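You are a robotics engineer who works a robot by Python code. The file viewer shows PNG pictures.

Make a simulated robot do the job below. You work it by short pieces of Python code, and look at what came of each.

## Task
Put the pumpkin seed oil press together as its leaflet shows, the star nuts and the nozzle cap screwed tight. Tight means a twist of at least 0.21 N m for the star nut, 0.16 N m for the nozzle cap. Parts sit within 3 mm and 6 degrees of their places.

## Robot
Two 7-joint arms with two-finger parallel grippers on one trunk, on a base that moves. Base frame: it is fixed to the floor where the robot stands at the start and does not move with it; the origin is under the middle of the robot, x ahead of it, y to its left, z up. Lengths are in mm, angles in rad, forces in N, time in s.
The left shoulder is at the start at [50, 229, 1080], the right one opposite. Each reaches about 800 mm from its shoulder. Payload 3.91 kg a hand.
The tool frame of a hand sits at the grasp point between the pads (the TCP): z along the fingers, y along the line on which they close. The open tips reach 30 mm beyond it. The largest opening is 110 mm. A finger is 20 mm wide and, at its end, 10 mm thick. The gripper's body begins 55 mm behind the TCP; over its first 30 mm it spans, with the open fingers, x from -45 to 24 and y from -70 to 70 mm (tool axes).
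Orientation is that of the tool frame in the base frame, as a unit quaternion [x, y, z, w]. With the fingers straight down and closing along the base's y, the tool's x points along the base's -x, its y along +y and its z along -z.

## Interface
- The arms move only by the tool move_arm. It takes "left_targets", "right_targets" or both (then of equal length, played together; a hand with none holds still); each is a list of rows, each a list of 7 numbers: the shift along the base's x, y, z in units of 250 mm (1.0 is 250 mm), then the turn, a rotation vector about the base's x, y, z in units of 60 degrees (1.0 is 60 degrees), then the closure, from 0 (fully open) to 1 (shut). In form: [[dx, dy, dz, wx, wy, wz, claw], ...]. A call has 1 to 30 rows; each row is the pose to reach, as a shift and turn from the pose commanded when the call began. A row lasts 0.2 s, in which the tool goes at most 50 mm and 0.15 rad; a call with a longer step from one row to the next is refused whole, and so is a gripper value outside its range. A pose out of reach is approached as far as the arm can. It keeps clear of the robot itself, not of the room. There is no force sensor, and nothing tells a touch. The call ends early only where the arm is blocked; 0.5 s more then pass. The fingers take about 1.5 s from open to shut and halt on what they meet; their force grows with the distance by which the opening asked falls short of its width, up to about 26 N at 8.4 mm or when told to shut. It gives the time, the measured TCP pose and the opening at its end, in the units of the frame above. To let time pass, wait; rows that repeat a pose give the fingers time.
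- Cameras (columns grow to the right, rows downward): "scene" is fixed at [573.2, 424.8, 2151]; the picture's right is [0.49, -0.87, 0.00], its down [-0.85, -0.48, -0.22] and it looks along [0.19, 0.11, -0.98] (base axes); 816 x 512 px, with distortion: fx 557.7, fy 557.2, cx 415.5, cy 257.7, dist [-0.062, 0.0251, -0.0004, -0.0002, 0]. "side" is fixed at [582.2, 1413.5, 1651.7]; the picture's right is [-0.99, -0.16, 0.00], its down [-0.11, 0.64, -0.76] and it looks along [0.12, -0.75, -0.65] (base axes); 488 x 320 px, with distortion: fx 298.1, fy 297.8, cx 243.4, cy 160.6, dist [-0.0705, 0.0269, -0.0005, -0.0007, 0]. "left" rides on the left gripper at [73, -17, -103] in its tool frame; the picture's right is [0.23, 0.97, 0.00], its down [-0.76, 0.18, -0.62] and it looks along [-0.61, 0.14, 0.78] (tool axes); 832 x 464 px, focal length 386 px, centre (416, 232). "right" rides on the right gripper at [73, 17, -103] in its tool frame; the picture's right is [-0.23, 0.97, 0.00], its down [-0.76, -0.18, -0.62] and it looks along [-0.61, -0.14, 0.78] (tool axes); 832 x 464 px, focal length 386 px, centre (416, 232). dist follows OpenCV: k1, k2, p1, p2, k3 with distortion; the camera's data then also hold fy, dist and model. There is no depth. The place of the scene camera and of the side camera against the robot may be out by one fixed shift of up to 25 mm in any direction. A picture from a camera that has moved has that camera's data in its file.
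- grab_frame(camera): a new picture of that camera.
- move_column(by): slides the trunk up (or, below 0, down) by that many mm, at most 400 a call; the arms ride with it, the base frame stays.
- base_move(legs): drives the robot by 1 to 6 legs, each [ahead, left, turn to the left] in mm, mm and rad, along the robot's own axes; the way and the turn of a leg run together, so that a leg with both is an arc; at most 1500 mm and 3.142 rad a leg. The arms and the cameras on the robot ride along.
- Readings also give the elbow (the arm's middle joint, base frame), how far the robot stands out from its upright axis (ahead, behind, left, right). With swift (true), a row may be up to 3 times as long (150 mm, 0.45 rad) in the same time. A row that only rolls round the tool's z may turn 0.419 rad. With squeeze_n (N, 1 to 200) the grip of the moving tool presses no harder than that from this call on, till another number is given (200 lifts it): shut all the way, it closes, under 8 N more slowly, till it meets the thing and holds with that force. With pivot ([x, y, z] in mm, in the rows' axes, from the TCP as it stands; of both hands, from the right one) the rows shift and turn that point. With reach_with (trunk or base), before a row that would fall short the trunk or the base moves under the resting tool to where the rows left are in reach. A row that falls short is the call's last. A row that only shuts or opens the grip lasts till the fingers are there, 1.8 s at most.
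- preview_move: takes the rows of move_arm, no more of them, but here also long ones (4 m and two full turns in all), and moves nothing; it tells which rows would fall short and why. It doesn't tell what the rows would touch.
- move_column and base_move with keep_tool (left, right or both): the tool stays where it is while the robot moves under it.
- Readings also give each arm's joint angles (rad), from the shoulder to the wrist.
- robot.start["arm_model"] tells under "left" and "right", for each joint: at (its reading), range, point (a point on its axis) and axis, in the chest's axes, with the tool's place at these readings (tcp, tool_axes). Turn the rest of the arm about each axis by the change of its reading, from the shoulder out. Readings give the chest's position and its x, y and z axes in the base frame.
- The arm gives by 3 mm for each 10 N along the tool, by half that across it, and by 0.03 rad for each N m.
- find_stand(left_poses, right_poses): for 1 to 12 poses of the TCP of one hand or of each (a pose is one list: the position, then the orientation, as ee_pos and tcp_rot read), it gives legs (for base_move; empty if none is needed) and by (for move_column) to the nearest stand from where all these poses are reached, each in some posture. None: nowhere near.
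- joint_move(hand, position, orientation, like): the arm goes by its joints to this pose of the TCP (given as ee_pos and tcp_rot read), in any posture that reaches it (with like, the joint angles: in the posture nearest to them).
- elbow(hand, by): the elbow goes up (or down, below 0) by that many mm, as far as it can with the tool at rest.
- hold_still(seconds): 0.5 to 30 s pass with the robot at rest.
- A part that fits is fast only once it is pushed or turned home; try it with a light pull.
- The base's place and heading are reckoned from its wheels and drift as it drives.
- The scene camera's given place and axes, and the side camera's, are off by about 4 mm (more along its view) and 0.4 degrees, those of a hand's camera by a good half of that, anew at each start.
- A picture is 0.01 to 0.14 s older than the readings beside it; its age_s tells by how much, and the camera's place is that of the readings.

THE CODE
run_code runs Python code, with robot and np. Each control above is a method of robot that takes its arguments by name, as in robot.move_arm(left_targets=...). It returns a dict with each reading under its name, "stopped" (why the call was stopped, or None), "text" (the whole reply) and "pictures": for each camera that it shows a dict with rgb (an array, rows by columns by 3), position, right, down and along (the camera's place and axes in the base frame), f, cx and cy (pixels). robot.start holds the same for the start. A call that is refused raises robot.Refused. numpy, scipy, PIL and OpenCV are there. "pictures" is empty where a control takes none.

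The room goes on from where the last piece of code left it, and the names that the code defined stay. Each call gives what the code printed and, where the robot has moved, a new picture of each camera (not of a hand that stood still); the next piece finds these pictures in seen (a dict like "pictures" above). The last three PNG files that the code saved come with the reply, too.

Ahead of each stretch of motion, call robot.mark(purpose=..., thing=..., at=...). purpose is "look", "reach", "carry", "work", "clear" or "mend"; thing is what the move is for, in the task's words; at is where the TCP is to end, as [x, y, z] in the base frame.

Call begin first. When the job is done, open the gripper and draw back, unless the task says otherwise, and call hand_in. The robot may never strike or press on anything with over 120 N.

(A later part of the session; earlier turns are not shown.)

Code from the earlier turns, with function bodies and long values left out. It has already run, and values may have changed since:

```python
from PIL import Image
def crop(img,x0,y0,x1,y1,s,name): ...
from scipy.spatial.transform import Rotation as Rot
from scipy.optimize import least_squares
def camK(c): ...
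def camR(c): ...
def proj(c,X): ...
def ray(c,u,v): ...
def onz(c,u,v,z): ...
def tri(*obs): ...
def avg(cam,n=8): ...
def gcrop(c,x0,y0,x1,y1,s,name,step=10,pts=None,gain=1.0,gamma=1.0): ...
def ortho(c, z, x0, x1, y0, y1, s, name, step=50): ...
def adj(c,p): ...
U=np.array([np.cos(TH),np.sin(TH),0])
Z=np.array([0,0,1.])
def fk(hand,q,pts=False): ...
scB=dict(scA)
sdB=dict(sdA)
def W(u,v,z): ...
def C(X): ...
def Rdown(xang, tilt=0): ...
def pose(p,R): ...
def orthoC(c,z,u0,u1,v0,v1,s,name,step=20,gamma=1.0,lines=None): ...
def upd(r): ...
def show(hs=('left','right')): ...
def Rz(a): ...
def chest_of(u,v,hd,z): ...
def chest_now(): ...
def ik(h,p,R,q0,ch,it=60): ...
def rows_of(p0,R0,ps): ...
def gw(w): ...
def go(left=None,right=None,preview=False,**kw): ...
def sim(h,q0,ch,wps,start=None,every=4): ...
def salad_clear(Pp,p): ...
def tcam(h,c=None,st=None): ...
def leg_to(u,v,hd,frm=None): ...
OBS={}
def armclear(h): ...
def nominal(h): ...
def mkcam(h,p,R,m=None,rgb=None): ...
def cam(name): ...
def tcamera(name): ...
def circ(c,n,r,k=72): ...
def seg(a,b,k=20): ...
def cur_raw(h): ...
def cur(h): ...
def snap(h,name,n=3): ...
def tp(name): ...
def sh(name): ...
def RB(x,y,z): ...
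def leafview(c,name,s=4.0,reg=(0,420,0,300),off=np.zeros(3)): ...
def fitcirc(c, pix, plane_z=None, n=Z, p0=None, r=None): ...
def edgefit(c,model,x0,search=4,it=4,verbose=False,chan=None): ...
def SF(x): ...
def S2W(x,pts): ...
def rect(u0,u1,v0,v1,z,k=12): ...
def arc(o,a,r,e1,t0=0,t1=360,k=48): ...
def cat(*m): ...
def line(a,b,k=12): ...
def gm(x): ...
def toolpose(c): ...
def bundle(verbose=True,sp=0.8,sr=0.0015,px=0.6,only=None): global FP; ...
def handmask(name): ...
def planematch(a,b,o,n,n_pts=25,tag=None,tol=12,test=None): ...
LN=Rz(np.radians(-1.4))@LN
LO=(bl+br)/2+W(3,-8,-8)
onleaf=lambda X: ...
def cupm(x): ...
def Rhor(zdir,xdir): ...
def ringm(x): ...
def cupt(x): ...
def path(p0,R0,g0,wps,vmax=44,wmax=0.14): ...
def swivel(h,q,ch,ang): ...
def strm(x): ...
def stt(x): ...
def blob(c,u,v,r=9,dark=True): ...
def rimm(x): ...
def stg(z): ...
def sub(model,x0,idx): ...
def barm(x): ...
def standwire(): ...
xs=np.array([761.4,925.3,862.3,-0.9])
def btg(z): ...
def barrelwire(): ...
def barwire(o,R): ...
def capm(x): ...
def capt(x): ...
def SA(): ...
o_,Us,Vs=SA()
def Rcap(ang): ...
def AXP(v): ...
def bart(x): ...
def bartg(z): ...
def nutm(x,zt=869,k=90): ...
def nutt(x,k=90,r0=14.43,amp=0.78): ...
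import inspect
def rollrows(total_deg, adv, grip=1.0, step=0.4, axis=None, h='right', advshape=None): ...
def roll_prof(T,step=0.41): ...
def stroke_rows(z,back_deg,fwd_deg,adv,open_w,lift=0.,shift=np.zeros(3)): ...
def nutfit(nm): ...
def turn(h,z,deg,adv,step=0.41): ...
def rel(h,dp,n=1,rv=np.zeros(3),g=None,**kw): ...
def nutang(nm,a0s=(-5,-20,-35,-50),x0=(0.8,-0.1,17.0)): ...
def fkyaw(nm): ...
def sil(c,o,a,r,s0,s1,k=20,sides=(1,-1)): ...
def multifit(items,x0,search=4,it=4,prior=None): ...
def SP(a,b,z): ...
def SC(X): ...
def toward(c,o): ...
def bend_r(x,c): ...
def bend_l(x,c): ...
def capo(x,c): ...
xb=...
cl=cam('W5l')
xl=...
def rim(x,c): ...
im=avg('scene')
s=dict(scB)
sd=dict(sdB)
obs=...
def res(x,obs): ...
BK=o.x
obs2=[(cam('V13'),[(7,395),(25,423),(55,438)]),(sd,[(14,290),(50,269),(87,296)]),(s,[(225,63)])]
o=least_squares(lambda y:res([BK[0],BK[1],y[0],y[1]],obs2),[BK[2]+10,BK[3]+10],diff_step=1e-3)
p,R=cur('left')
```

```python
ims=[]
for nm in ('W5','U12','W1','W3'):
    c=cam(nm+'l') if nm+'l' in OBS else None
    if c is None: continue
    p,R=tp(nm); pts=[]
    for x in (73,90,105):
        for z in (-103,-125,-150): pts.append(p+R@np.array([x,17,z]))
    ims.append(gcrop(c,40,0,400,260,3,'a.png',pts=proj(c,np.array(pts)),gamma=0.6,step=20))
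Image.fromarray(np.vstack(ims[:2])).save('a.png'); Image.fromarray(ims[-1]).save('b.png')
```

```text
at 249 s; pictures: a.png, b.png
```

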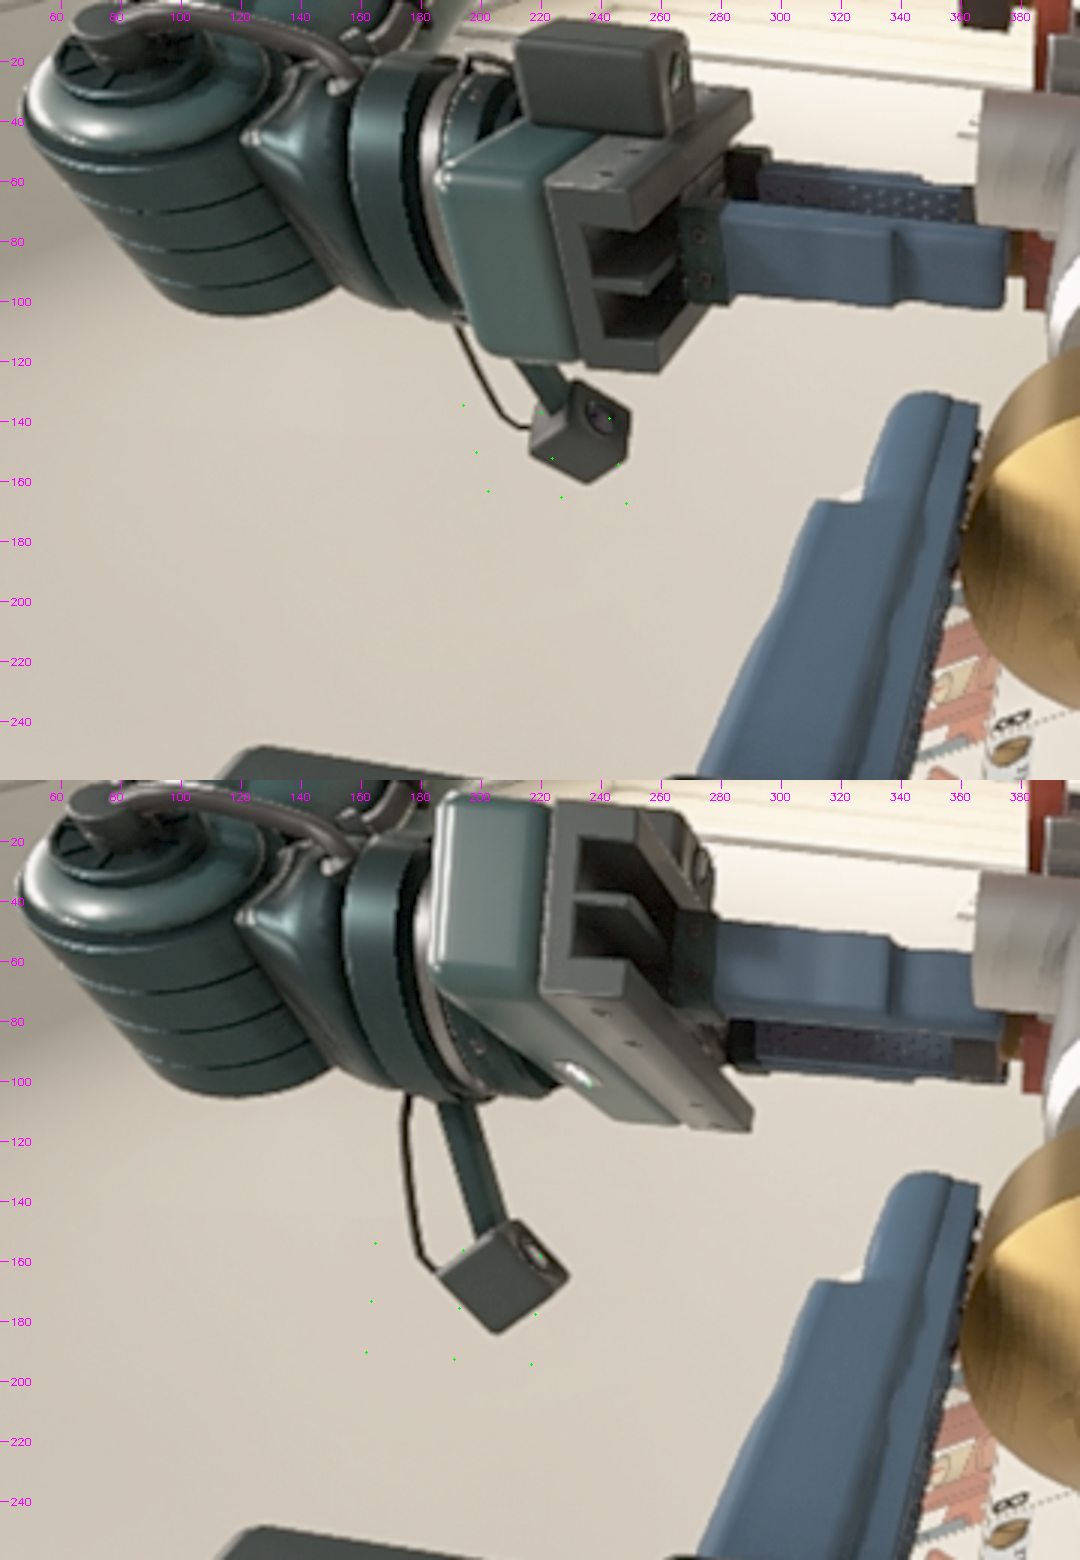

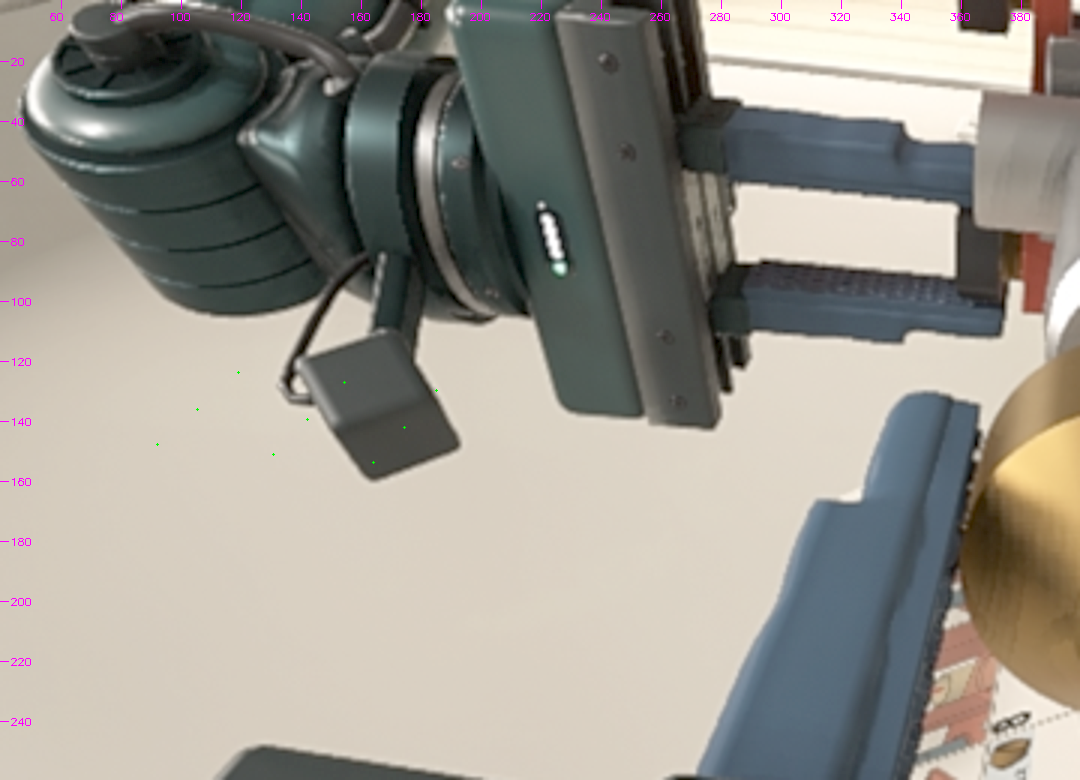

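```python
o=least_squares(res,[940,1320,955,85],args=(obs[2:],),diff_step=1e-3); print('rim, right views',o.x,np.round(o.fun,1))
X=np.array([C(onz(cam('V12'),*p,853)) for p in [(0,181),(40,196),(75,222),(100,255)]]+[C(onz(cam('V13'),*p,853)) for p in [(170,289),(200,297),(232,321)]]); print(X[:,:2].round().tolist())
for ctr in (BK,o.x):
    print(np.round(np.linalg.norm(X[:,:2]-ctr[:2],axis=1)))
    for b in (186,180,172):
        P0=C(SP(1.2,b,979.5)); print(b,[round(float(np.hypot(P0[0]+r_-ctr[0],P0[1]+zz-ctr[1]))-107) for r_,zz in ((102,113),(84,135),(75,100),(45,160))])
```

```text
rim, right views [ 937.61 1302.13  958.66   81.7 ] [2.5 0.2 0.7 1.1 1.3 2.2 0.9 0.2 1.  0.4]
[[961.0, 1232.0], [931.0, 1229.0], [900.0, 1243.0], [873.0, 1276.0], [937.0, 1226.0], [906.0, 1232.0], [873.0, 1268.0]]
[91. 94. 89. 84. 96. 97. 88.]
186 [16, 13, 44, 35]
180 [21, 17, 48, 37]
172 [28, 23, 55, 41]
[74. 73. 70. 70. 76. 77. 73.]
186 [-2, -3, 26, 24]
180 [2, 1, 30, 25]
172 [9, 6, 36, 28]
at 249 s; pictures: none, as the robot has not moved
```

```python
for nm in OBS:
    if nm[0] in 'STUVW' and OBS[nm].get('hand')=='right':
        c=cam(nm); X=W(880,1240,960); uv=proj(c,X)[0]
        if (X-c['position'])@c['along']>0 and 5<uv[0]<827 and 5<uv[1]<460 and handmask(nm)[int(uv[1]),int(uv[0])]: print(nm,uv.round(),C(c['position']).round())
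w=standwire(xs) if len(inspect.signature(standwire).parameters) else standwire()
gcrop(s,190,0,360,215,5,'a.png',pts=proj(s,w))
```

```text
V12 [  8. 317.] [ 773.  866. 1146.]
at 249 s; pictures: a.png
```

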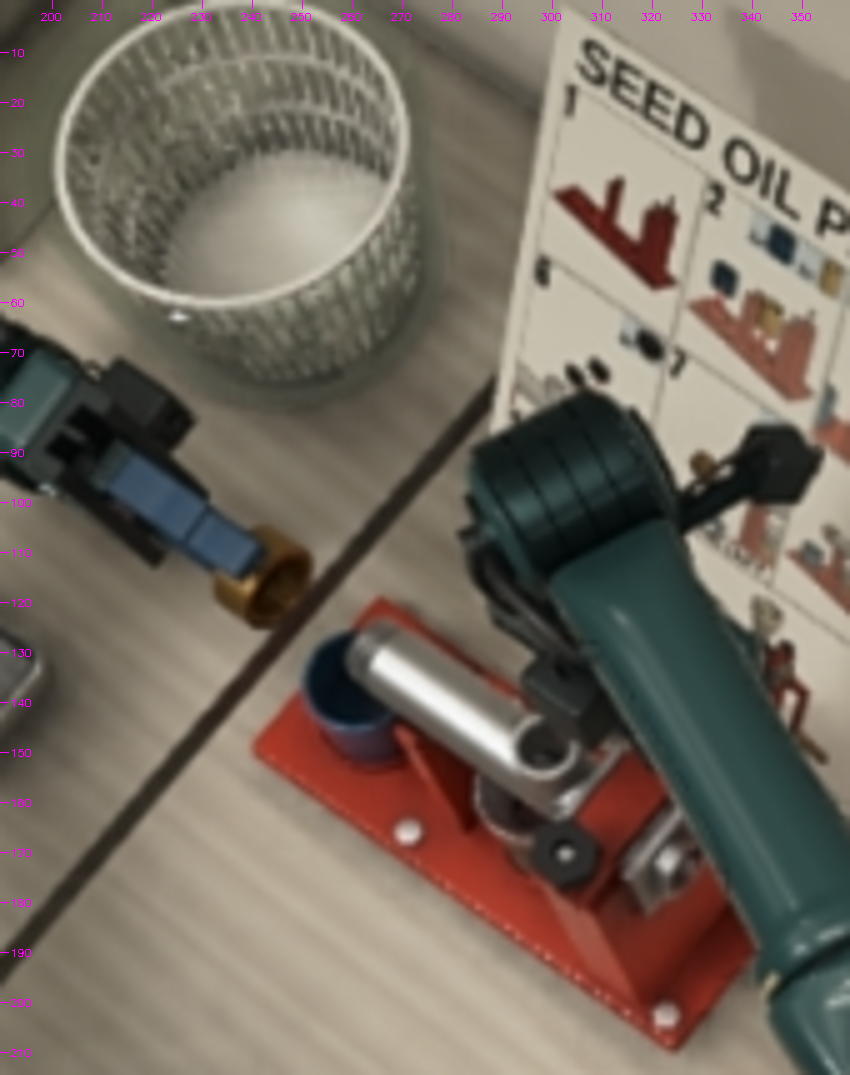

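```python
KP=[(SP(-51,228.4,862.3),(240.3,149.3)),(SP(51,228.4,862.3),(266,118.8)),(SP(-51,-39.8,862.3),(324.5,209.8)),(W(727.7,925.9,1024),(302.7,170.3)),(SP(0.3,40.5,1017.5),(298.5,148.3))]
def movecam(c,d,piv):
    R=Rot.from_rotvec([0,0,d[3]]).as_matrix(); c2=dict(c)
    c2['position']=R@(np.array(c['position'])-piv)+piv+W(*d[:3])
    for k_ in('right','down','along'): c2[k_]=R@np.array(c[k_])
    return c2
o=least_squares(lambda d:np.r_[np.concatenate([proj(movecam(s,d,o_),X)[0]-uv for X,uv in KP]),(d[2]+7)/8],np.zeros(4)); print(o.x,np.round(o.fun,1))
sN=movecam(s,o.x,o_); sdN=movecam(sd,o.x,o_); DSC=o.x
def rim2(x,c): return cat(arc(W(*x[:3]),Z,x[3],U,k=120))
rimpx=[(201.8,33),(207,47),(219,57),(234,60),(250,56.5),(264,44),(270.8,27),(265,10),(255,2.5),(222,3),(208,14)]
o=least_squares(res,[940,1310,958,83],args=([(sN,rimpx),obs[2],obs[3]],),diff_step=1e-3); print(o.x,np.round(o.fun,1)); BK=o.x
o2=least_squares(lambda y:res([BK[0],BK[1],y[0],y[1]],[obs2[0],(sdN,obs2[1][1]),(sN,[(225,63.5)])]),[BK[2]+10,BK[3]+15],diff_step=1e-3); print(o2.x,np.round(o2.fun,1))
pts=np.vstack([proj(sN,arc(W(BK[0],BK[1],z),Z,r_,U,k=90)[0]) for z,r_ in ((BK[2],BK[3]),(o2.x[0],o2.x[1]),(853,78))])
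gcrop(sN,180,0,300,100,8,'a.png',pts=pts,gain=1.1)
c=cam('V12'); pts=np.vstack([proj(c,arc(W(BK[0],BK[1],z),Z,r_,U,k=120)[0]) for z,r_ in ((BK[2],BK[3]),(o2.x[0],o2.x[1]),(853,78))])
gcrop(c,0,170,200,420,4,'b.png',gamma=0.8,pts=pts)
```

```text
[ 3.2  -6.15 -6.39 -0.02] [-0.4 -0.2 -0.1 -0.3 -0.  -0.3  0.2 -0.1  0.2  0.9  0.1]
[ 942.77 1316.39  952.84   84.8 ] [1.  0.8 1.2 1.2 1.  0.7 0.7 0.8 0.9 0.1 0.7 2.5 0.3 1.3 0.3 0.6 2.1 1.  0.6 0.8 0.4]
[959.84 103.4 ] [0.8 1.2 1.  0.2 2.2 0.1 0.2]
at 249 s; pictures: a.png, b.png
```

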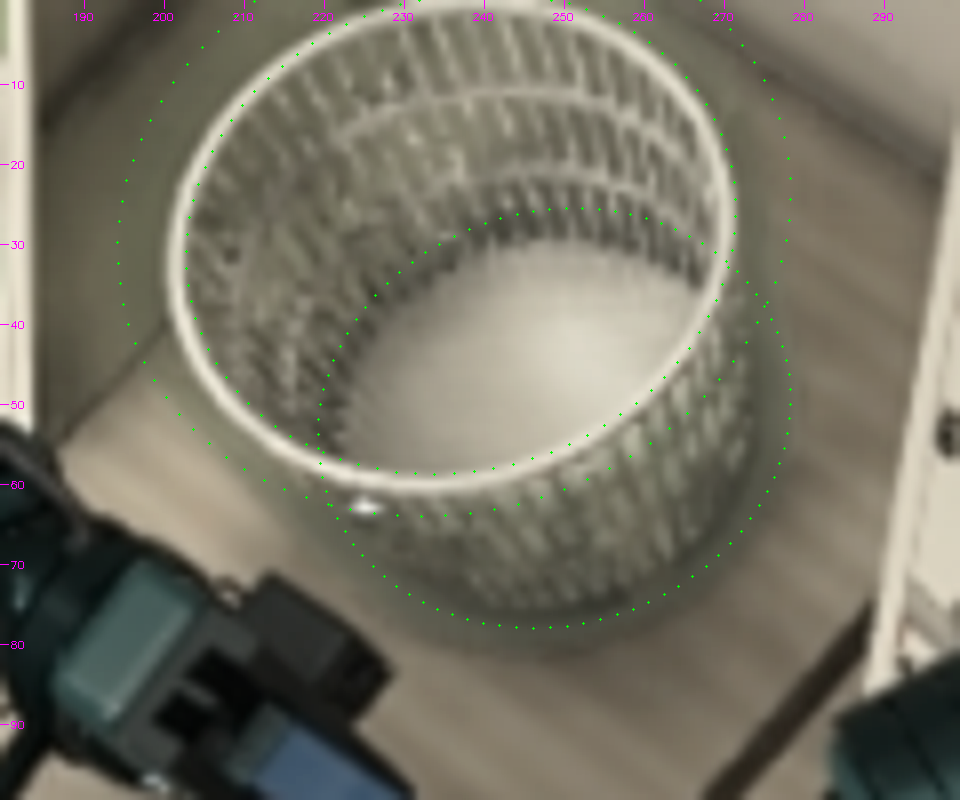

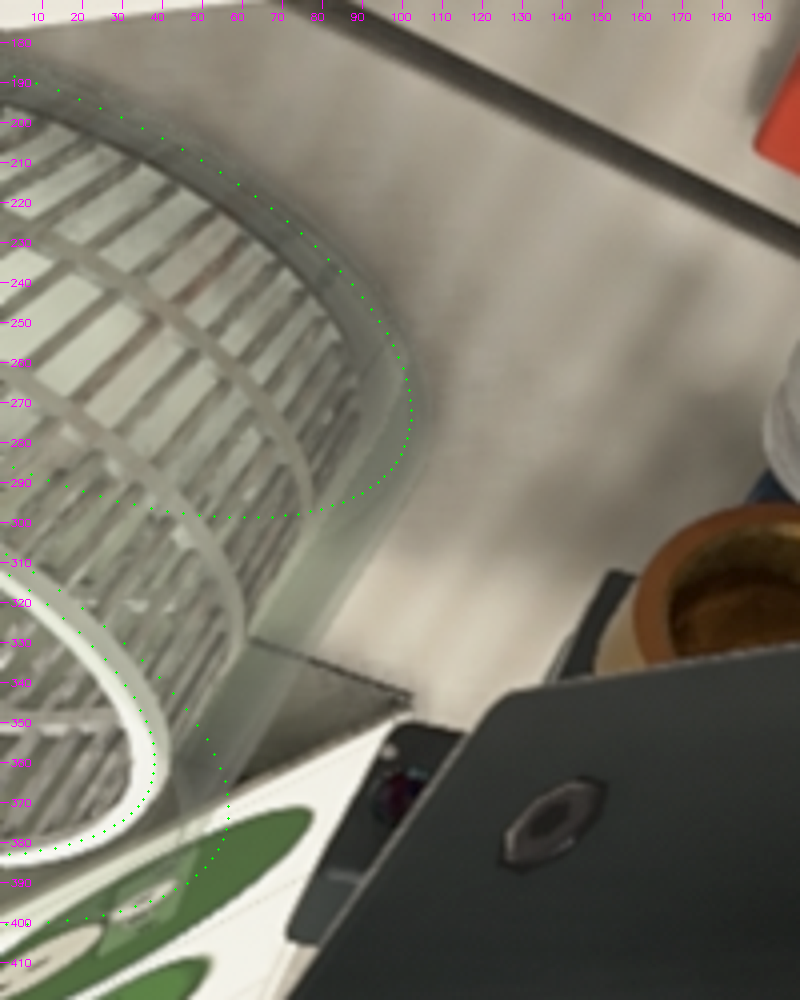

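```python
o=least_squares(res,[763,1090,920,25],args=([(cam('W5l'),[(567,165),(575,125),(603,100),(622,125),(623,170),(607,212),(585,224),(570,205)]),(cam('W5'),[(143,172),(155,200),(180,214),(165,155),(195,160)])],),diff_step=1e-3); print('cup',o.x,np.round(o.fun,1))
robot.mark(purpose='clear',thing='star nut',at=[float(x) for x in W(796,924,1085)])
go(right=[(None,None,gw(44))])
pl,Rl=cur('left'); print(SC(pl))
# cap centre seen by right camera: a=-1.0,z=979.4 ; barrel end a=+1.2,z=979.4(right) ; left camera: cap 980.6, barrel 980.3
tgt=pl+Us*2.4+Z*(-0.2)+Vs*(156-204.6)
robot.mark(purpose='carry',thing='nozzle cap',at=[float(x) for x in tgt-Vs*10])
Vb=Rot.from_rotvec(-Z*0.004).as_matrix()@Vs
def Rcap2(ang):
    a=np.radians(ang); Ub=np.cross(Vb,Z); return Rhor(-Vb,-Ub*np.cos(a)-Z*np.sin(a))
pr,Rr=cur('right')
go(left=[(tgt,Rcap2(-6),1,14)],right=[(pr+Z*30,None,gw(44),14),(pr+Z*42,Rdown(-8),gw(44),14)])
c=snap('right','X0'); cl=snap('left','X0l'); show()
gcrop(cl,350,60,500,250,6,'c.png',gamma=0.8); gcrop(c,0,130,300,340,4,'a.png',gamma=0.8)
```

```text
cup [ 766.11 1109.1   903.69   26.88] [2.  2.2 0.8 2.9 0.5 2.  0.8 2.7 0.1 1.  0.2 1.2 0.8]
[ -1.93 236.01 979.5 ]
left uvz [ 766.39 1111.7   979.54] x [-0.995, 0.022, 0.101] z [-0.022, -1.0, -0.001] w 43.7 q [1.278, 0.351, -1.916, 0.716, 0.218, 1.456, 2.738] elb [ 507.05 1322.54 1120.8 ]
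right uvz [ 795.09  925.29 1086.2 ] x [0.991, -0.134, 0.002] z [0.002, -0.001, -1.0] w 44.4 q [1.628, 0.492, -1.457, 1.408, -1.545, 1.717, 1.278] elb [ 654.31  664.91 1231.7 ]
base [250.5 936.7] 12.67 chest z 1213.5 out [640.0, 295.0, 384.0, 423.0] t 251.0
at 251 s; pictures: scene, right, left, side, c.png, a.png
```

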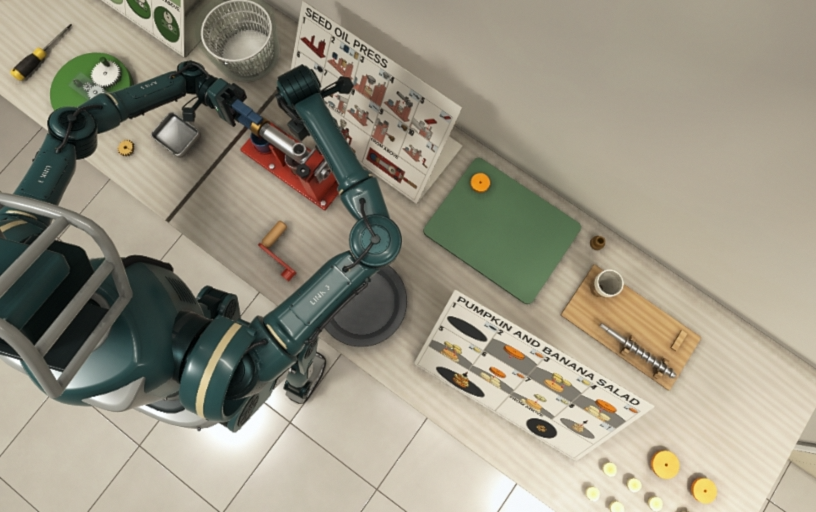

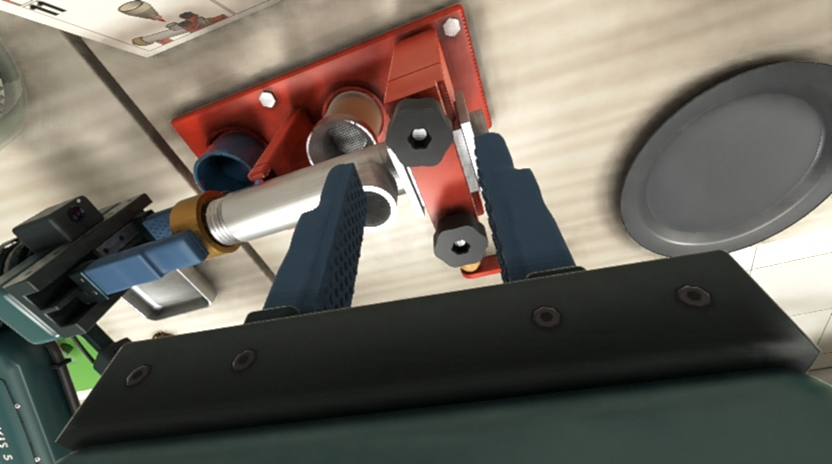

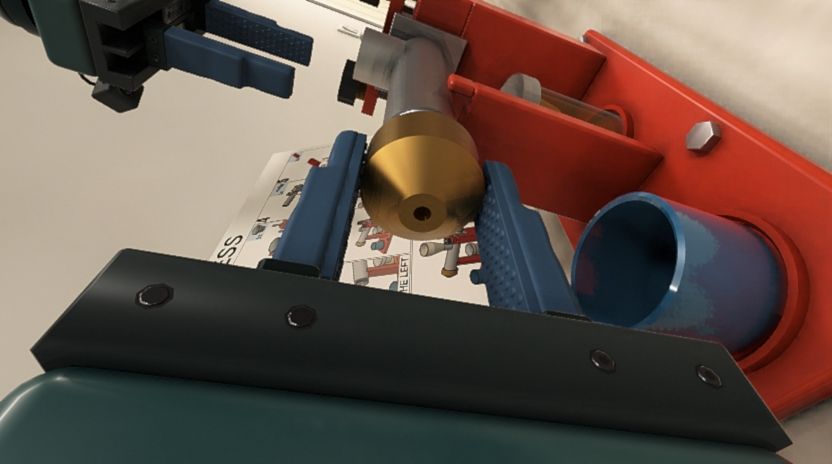

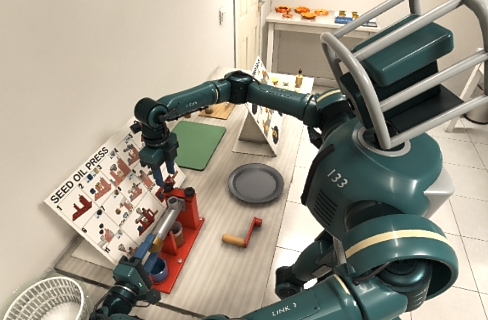

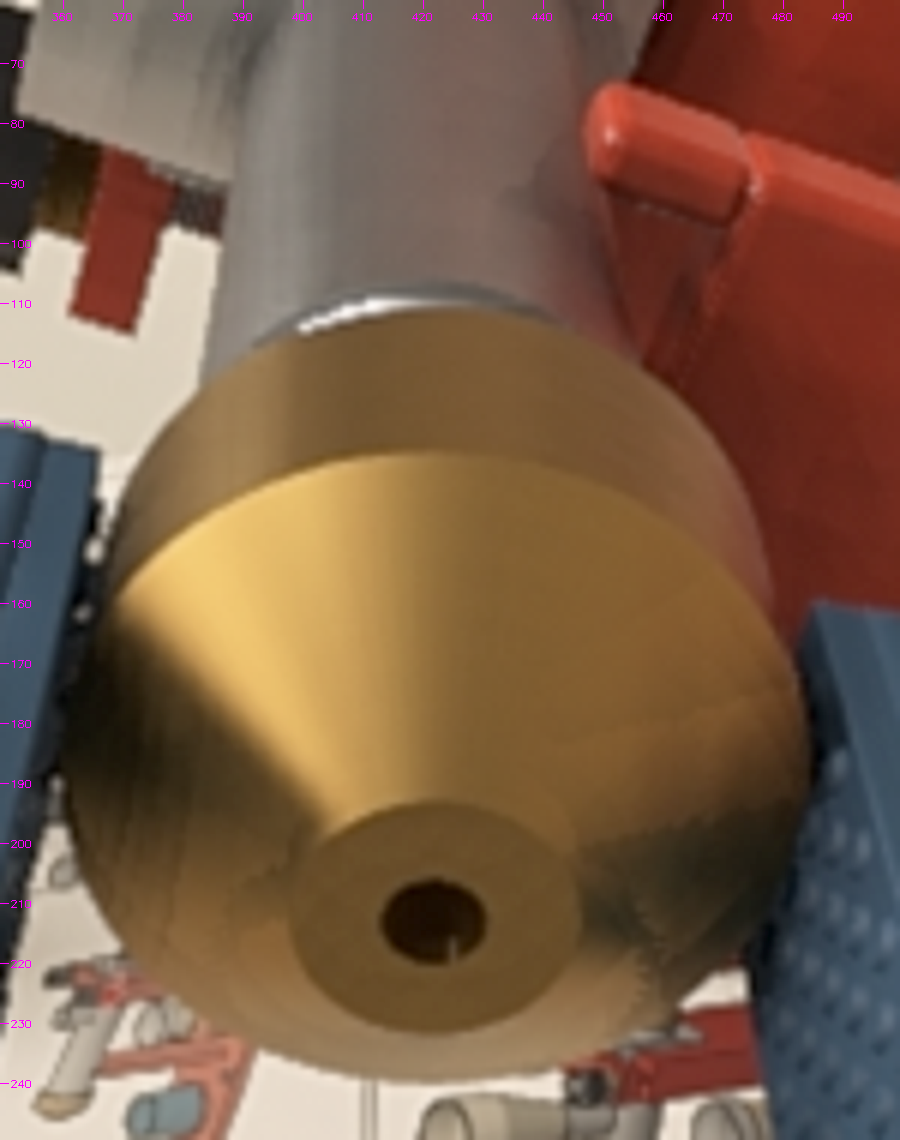

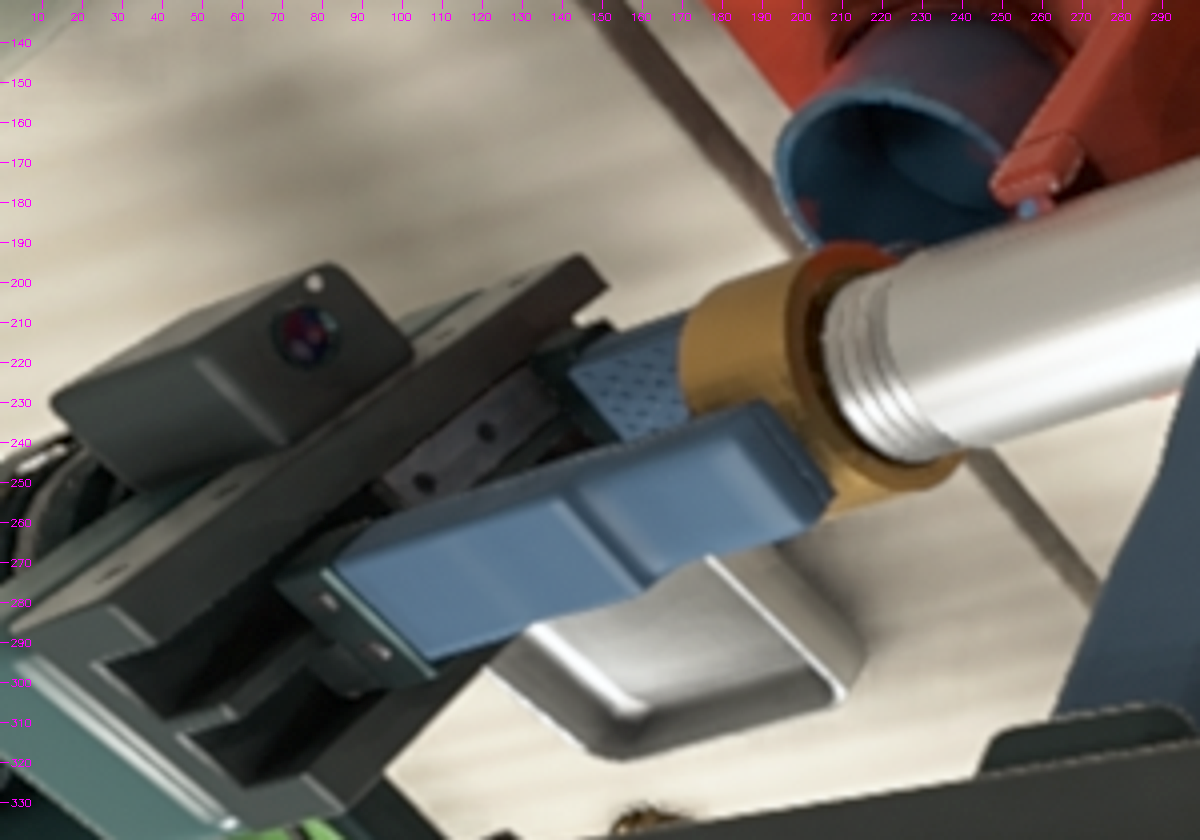

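```python
c=cam('X0'); cl=cam('X0l')
def bsil(x,c): o=SP(x[0],151.3,x[1]); return sil(c,o,Vb,x[2],-45,-16,24)
xr=multifit([(c,bend_r)],[1.0,151.2,979.4,17,15.8],prior=lambda x:np.array([(x[3]-17)*20,(x[4]-15.8)*20,(x[2]-979.4)*20])); print('barrel R',xr)
def capr(x,c):
    o=SP(*x[:3]); t_=toward(c,o); return cat(arc(o,Vb,22,t_,-150,-10,30),arc(o,Vb,22,t_,55,130,20),arc(o,Vb,17.6,t_,-100,60,30))
def capr2(x,c):
    o=SP(*x[:3]); t_=toward(c,o); return cat(arc(o,Vb,22,t_,10,130,30),arc(o,Vb,22,t_,-130,-55,20),arc(o,Vb,17.6,t_,-80,80,30))
for m in (capr,capr2):
    xc=multifit([(c,m)],[1.0,155.5,979.4],prior=lambda x:np.array([(x[2]-979.4)*20])); print('cap R',xc)
gcrop(c,160,170,270,280,9,'a.png',gamma=0.8,pts=np.vstack([proj(c,bend_r(xr[0],c)[0]),proj(c,capr2(xc[0],c)[0])]))
xl=multifit([(cl,bsil)],[1.0,979.5,17],prior=lambda x:np.array([(x[0]-1.0)*20])); print('barrel L',xl)
p,R=tp('X0l'); xt=edgefit(tcamera('X0l'),lambda x:capt(np.r_[x,0,0]),[-0.3,0,32]); print(xt,'cap L',SC(p+R@xt[0]))
gcrop(cl,350,40,500,160,6,'c.png',gamma=0.8,pts=proj(cl,bsil(xl[0],cl)[0]))
```

```text
barrel R (array([  0.58, 153.65, 979.4 ,  17.  ,  15.8 ]), 0.2, [0.95])
cap R (array([  1.91, 153.18, 979.4 ]), 0.24, [0.86])
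cap R (array([  1.86, 153.09, 979.4 ]), 0.25, [0.9])
barrel L (array([  1.  , 980.26,  17.08]), 0.23, [0.85])
(array([ 0.23, -0.  , 31.75]), np.float64(0.27877752117788324), np.float64(0.9761904761904762)) cap L [  1.64 154.71 979.53]
at 251 s; pictures: a.png, c.png
```

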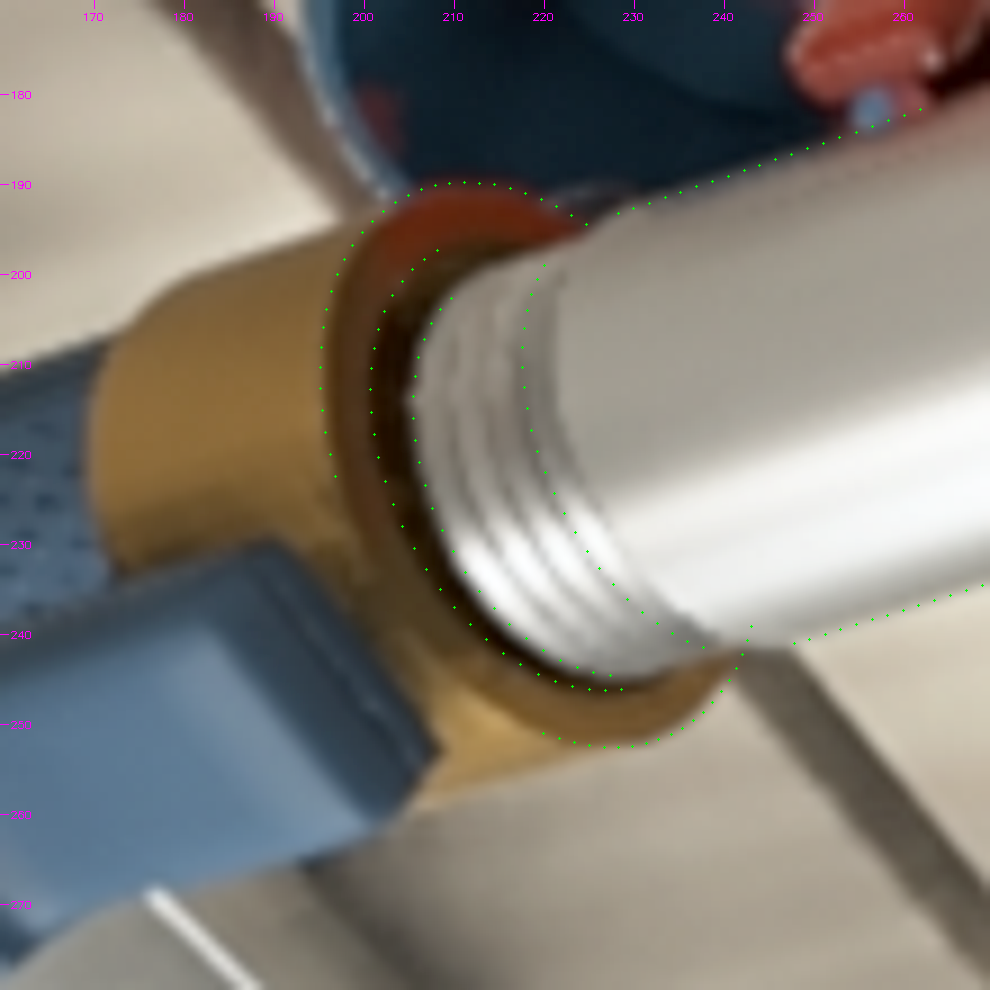

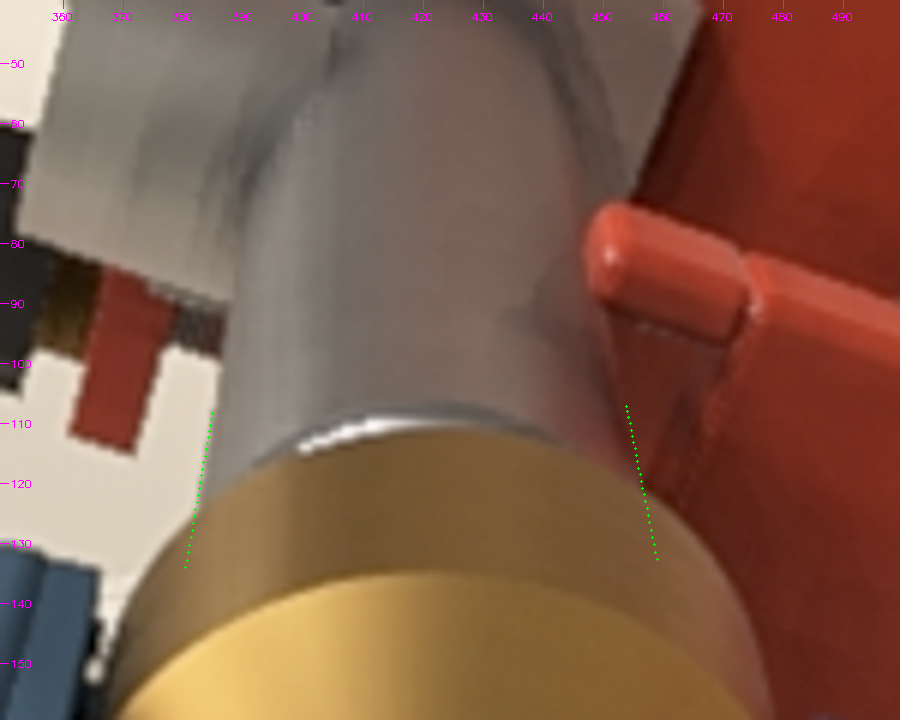

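```python
def capb(nm,b0):
    c=cam(nm); xb=multifit([(c,bsil)],[0.6,979.4,17],prior=lambda x:np.array([(x[1]-979.4)*20,(x[2]-17)*20]))[0]
    xc=multifit([(c,lambda x,c:cat(arc(SP(*x),Vb,22,toward(c,SP(*x)),10,110,30),arc(SP(*x),Vb,22,toward(c,SP(*x)),-110,-60,20),arc(SP(*x)+Vb*19.1,Vb,22,toward(c,SP(*x)),10,70,20)))],[0.8,b0,979.4],search=6,it=5,prior=lambda x:np.array([(x[2]-979.4)*20]))
    return round(xb[0],2),np.round(xc[0],2),xc[1:]
d=-Us*1.0+Z*0.7
rows=[[float(x) for x in np.r_[(d-Vb*a)/250,0,0,0,1]] for a in (0.5,2.5,5,7.5)]
upd(robot.move_arm(left_targets=rows))
c=snap('right','X1'); cl=snap('left','X1l'); show(['left']); print(SC(cur('left')[0]),SC(tp('X0l')[0]))
print(capb('X0',153),capb('X1',147))
gcrop(c,160,170,270,280,9,'a.png',gamma=0.8)
```

```text
left uvz [ 765.01 1106.63  980.04] x [-0.995, 0.023, 0.099] z [-0.023, -1.0, 0.001] w 44.0 q [1.279, 0.354, -1.913, 0.744, 0.218, 1.436, 2.735] elb [ 505.12 1325.34 1120.2 ]
base [250.5 936.7] 12.67 chest z 1213.6 out [637.0, 295.0, 386.0, 423.0] t 252.0
[  0.76 181.37 980.04] [  2.06 186.45 979.54]
(np.float64(0.6), array([  1.86, 153.17, 979.4 ]), (0.27, [0.99])) (np.float64(0.34), array([  0.66, 149.4 , 979.4 ]), (0.31, [1.0]))
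at 252 s; pictures: scene, left, side, a.png
```

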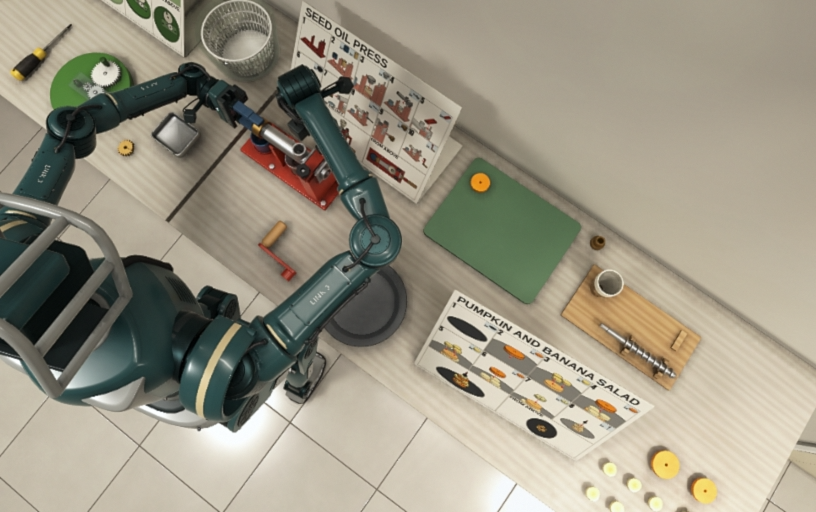

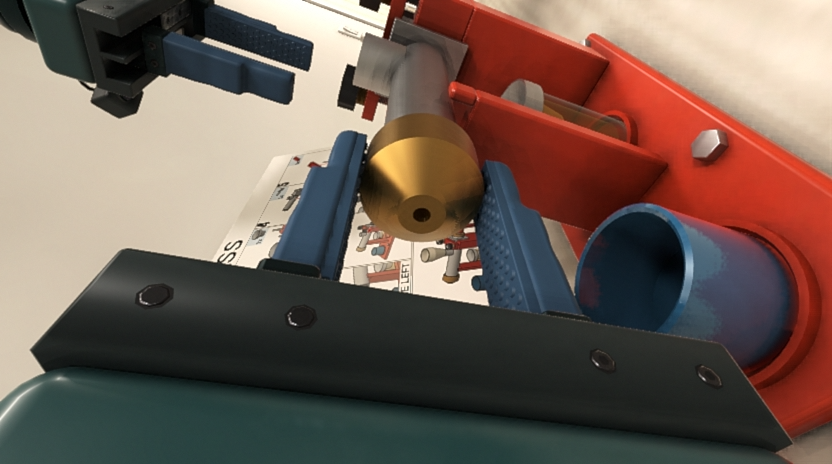

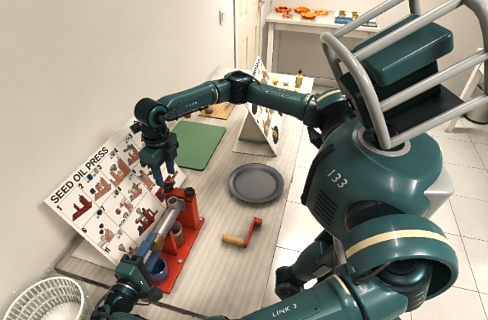

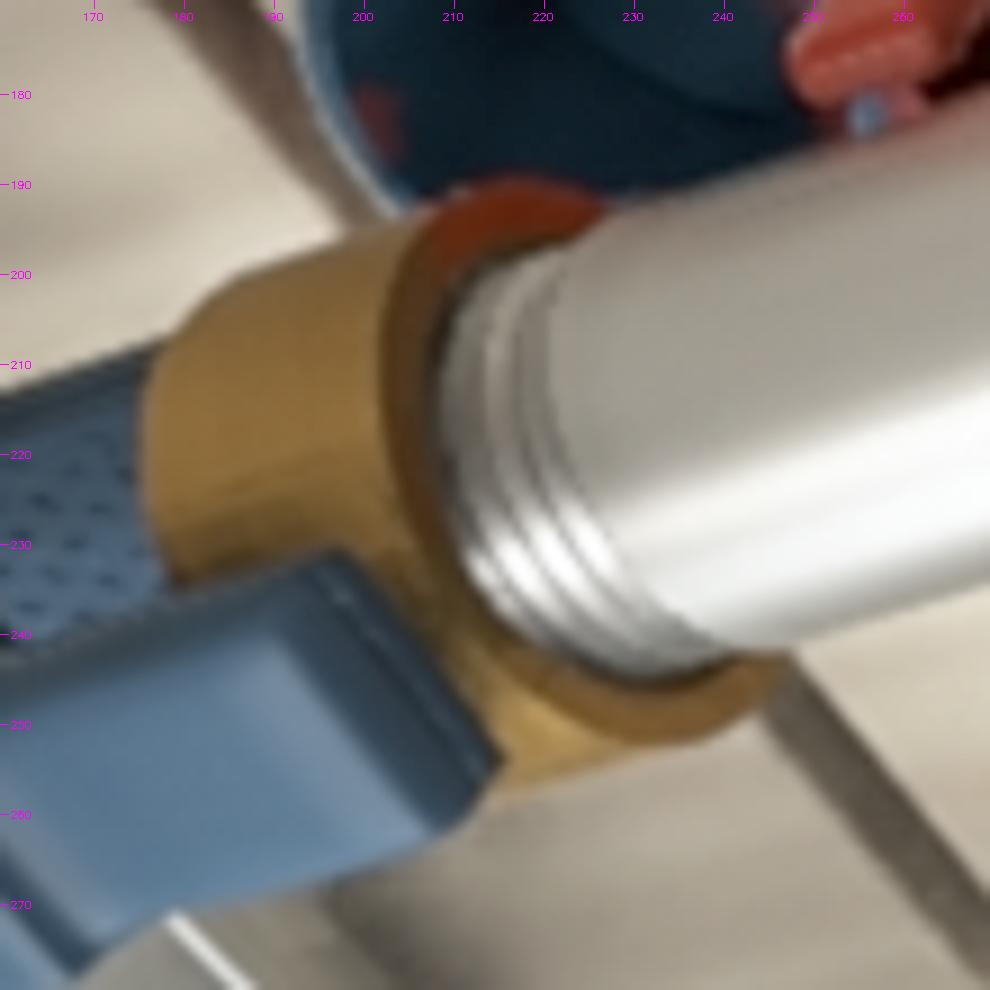

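```python
for nm in ('W5l','X0l','X1l'):
    x,e,ok=edgefit(tcamera(nm),capt,[0.2,0,31.5,0,0]); print(nm,np.round(x[:3],2),np.round(np.degrees(x[3:]),2),round(e,2),round(ok,2))
a=gcrop(OBS['X0l'],350,90,500,250,4,'c.png',gamma=0.8); b=gcrop(OBS['X1l'],350,90,500,250,4,'c.png',gamma=0.8); Image.fromarray(np.hstack([a,b])).save('c.png')
def captw(x,c):
    o=SP(*x[:3]); ax=Vb+Us*x[3]+Z*x[4]; ax=ax/np.linalg.norm(ax); t_=toward(c,o)
    return cat(arc(o,ax,22,t_,10,120,30),arc(o,ax,22,t_,-120,-60,20),arc(o,ax,17.6,t_,-80,80,30),arc(o+ax*19.1,ax,22,t_,10,75,20),sil(c,o,ax,22,2,17,10))
for nm,b0 in (('X0',153.1),('X1',149.4)):
    c=cam(nm); xc=multifit([(c,captw)],[1.0,b0,979.4,0,0],prior=lambda x:np.array([(x[2]-979.4)*20])); print(nm,np.round(xc[0][:3],2),np.round(np.degrees(xc[0][3:]),2),xc[1:])
gcrop(c,160,170,270,280,9,'a.png',gamma=0.8,pts=proj(c,captw(xc[0],c)[0]))
print(planematch('X0l','X1l',LO,LN,test=onleaf))
```

```text
W5l [ 0.53 -0.06 31.81] [0.1  0.87] 0.23 0.98
X0l [ 0.47 -0.   31.81] [-0.03  0.82] 0.23 0.98
X1l [-0.29 -0.19 31.77] [0.18 0.39] 0.22 0.98
X0 [  1.8  153.59 979.4 ] [1.55 0.41] (0.27, [0.91])
X1 [  0.67 149.32 979.4 ] [ 0.81 -0.1 ] (0.33, [0.93])
17
at 252 s; pictures: c.png, a.png
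```

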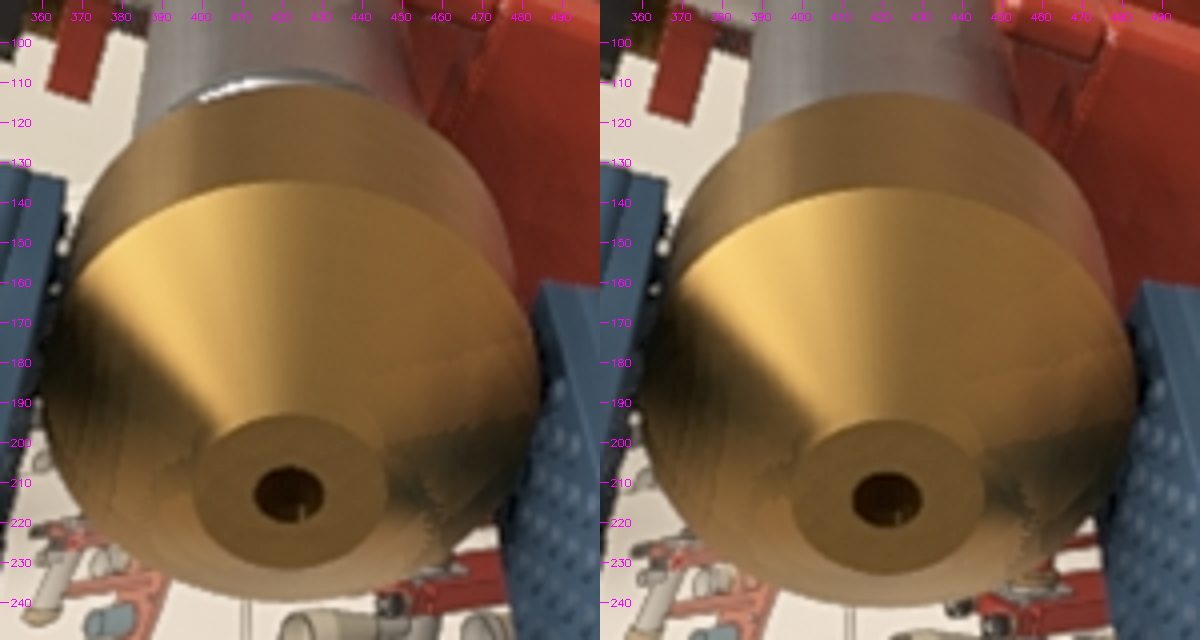

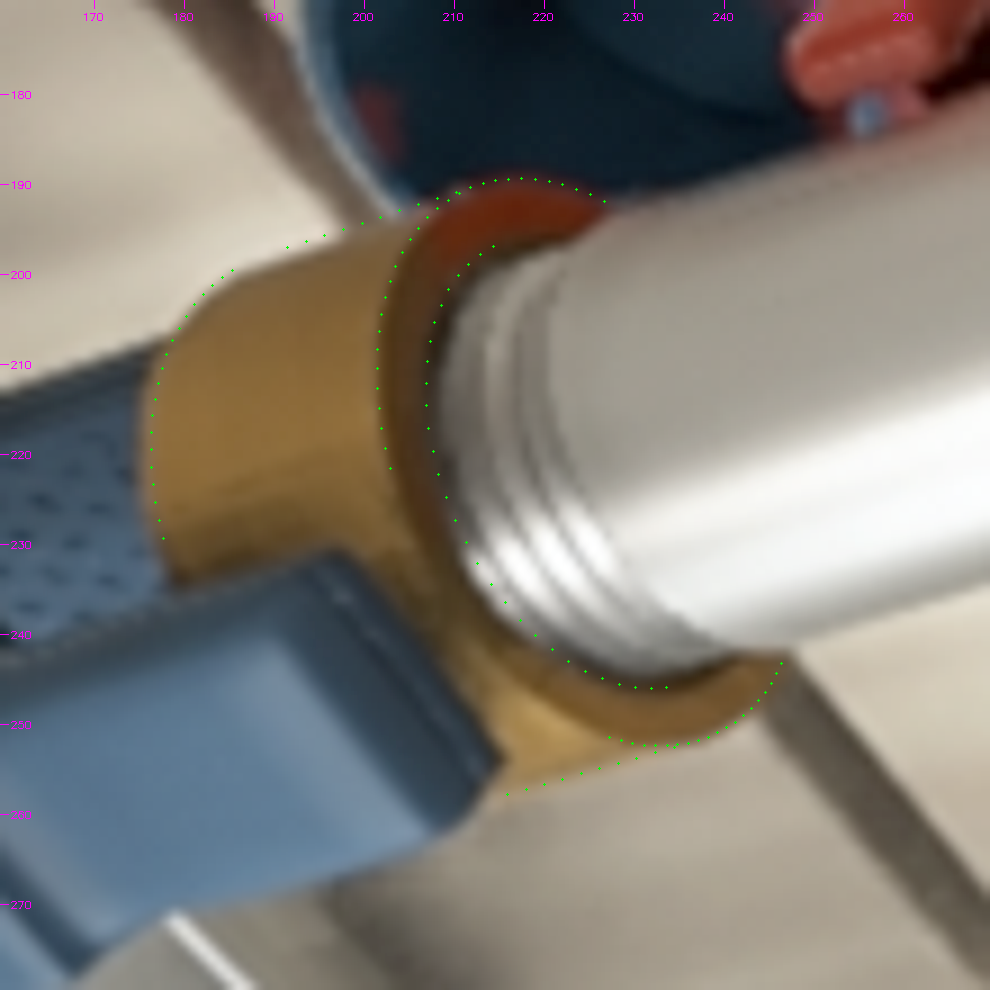

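```python
robot.mark(purpose='work',thing='nozzle cap',at=[float(x) for x in SP(0.8,172,980)])
r=turn('left',-Vb,312,1.8,0.40)
c=snap('right','X2'); cl=snap('left','X2l'); show(['left']); print(SC(cur('left')[0]))
print(capb('X2',147))
x,e,ok=edgefit(tcamera('X2l'),capt,[0.2,0,31.5,0,0]); print(np.round(x[:3],2),np.round(np.degrees(x[3:]),2),round(e,2),round(ok,2))
gcrop(c,160,170,270,280,9,'a.png',gamma=0.8)
```

```text
left uvz [ 765.19 1104.06  980.35] x [-0.594, 0.011, 0.804] z [-0.019, -1.0, 0.0] w 44.0 q [0.972, 0.328, -1.038, 0.752, -0.585, 1.478, -2.419] elb [ 477.96 1311.23 1055.6 ]
base [250.5 936.7] 12.67 chest z 1214.4 out [630.0, 295.0, 383.0, 423.0] t 255.4
[  0.99 178.8  980.35]
(np.float64(0.04), array([  0.33, 146.48, 979.4 ]), (0.22, [0.76]))
[-0.23 -0.14 31.64] [0.21 0.44] 0.22 0.98
at 255 s; pictures: scene, left, side, a.png
```

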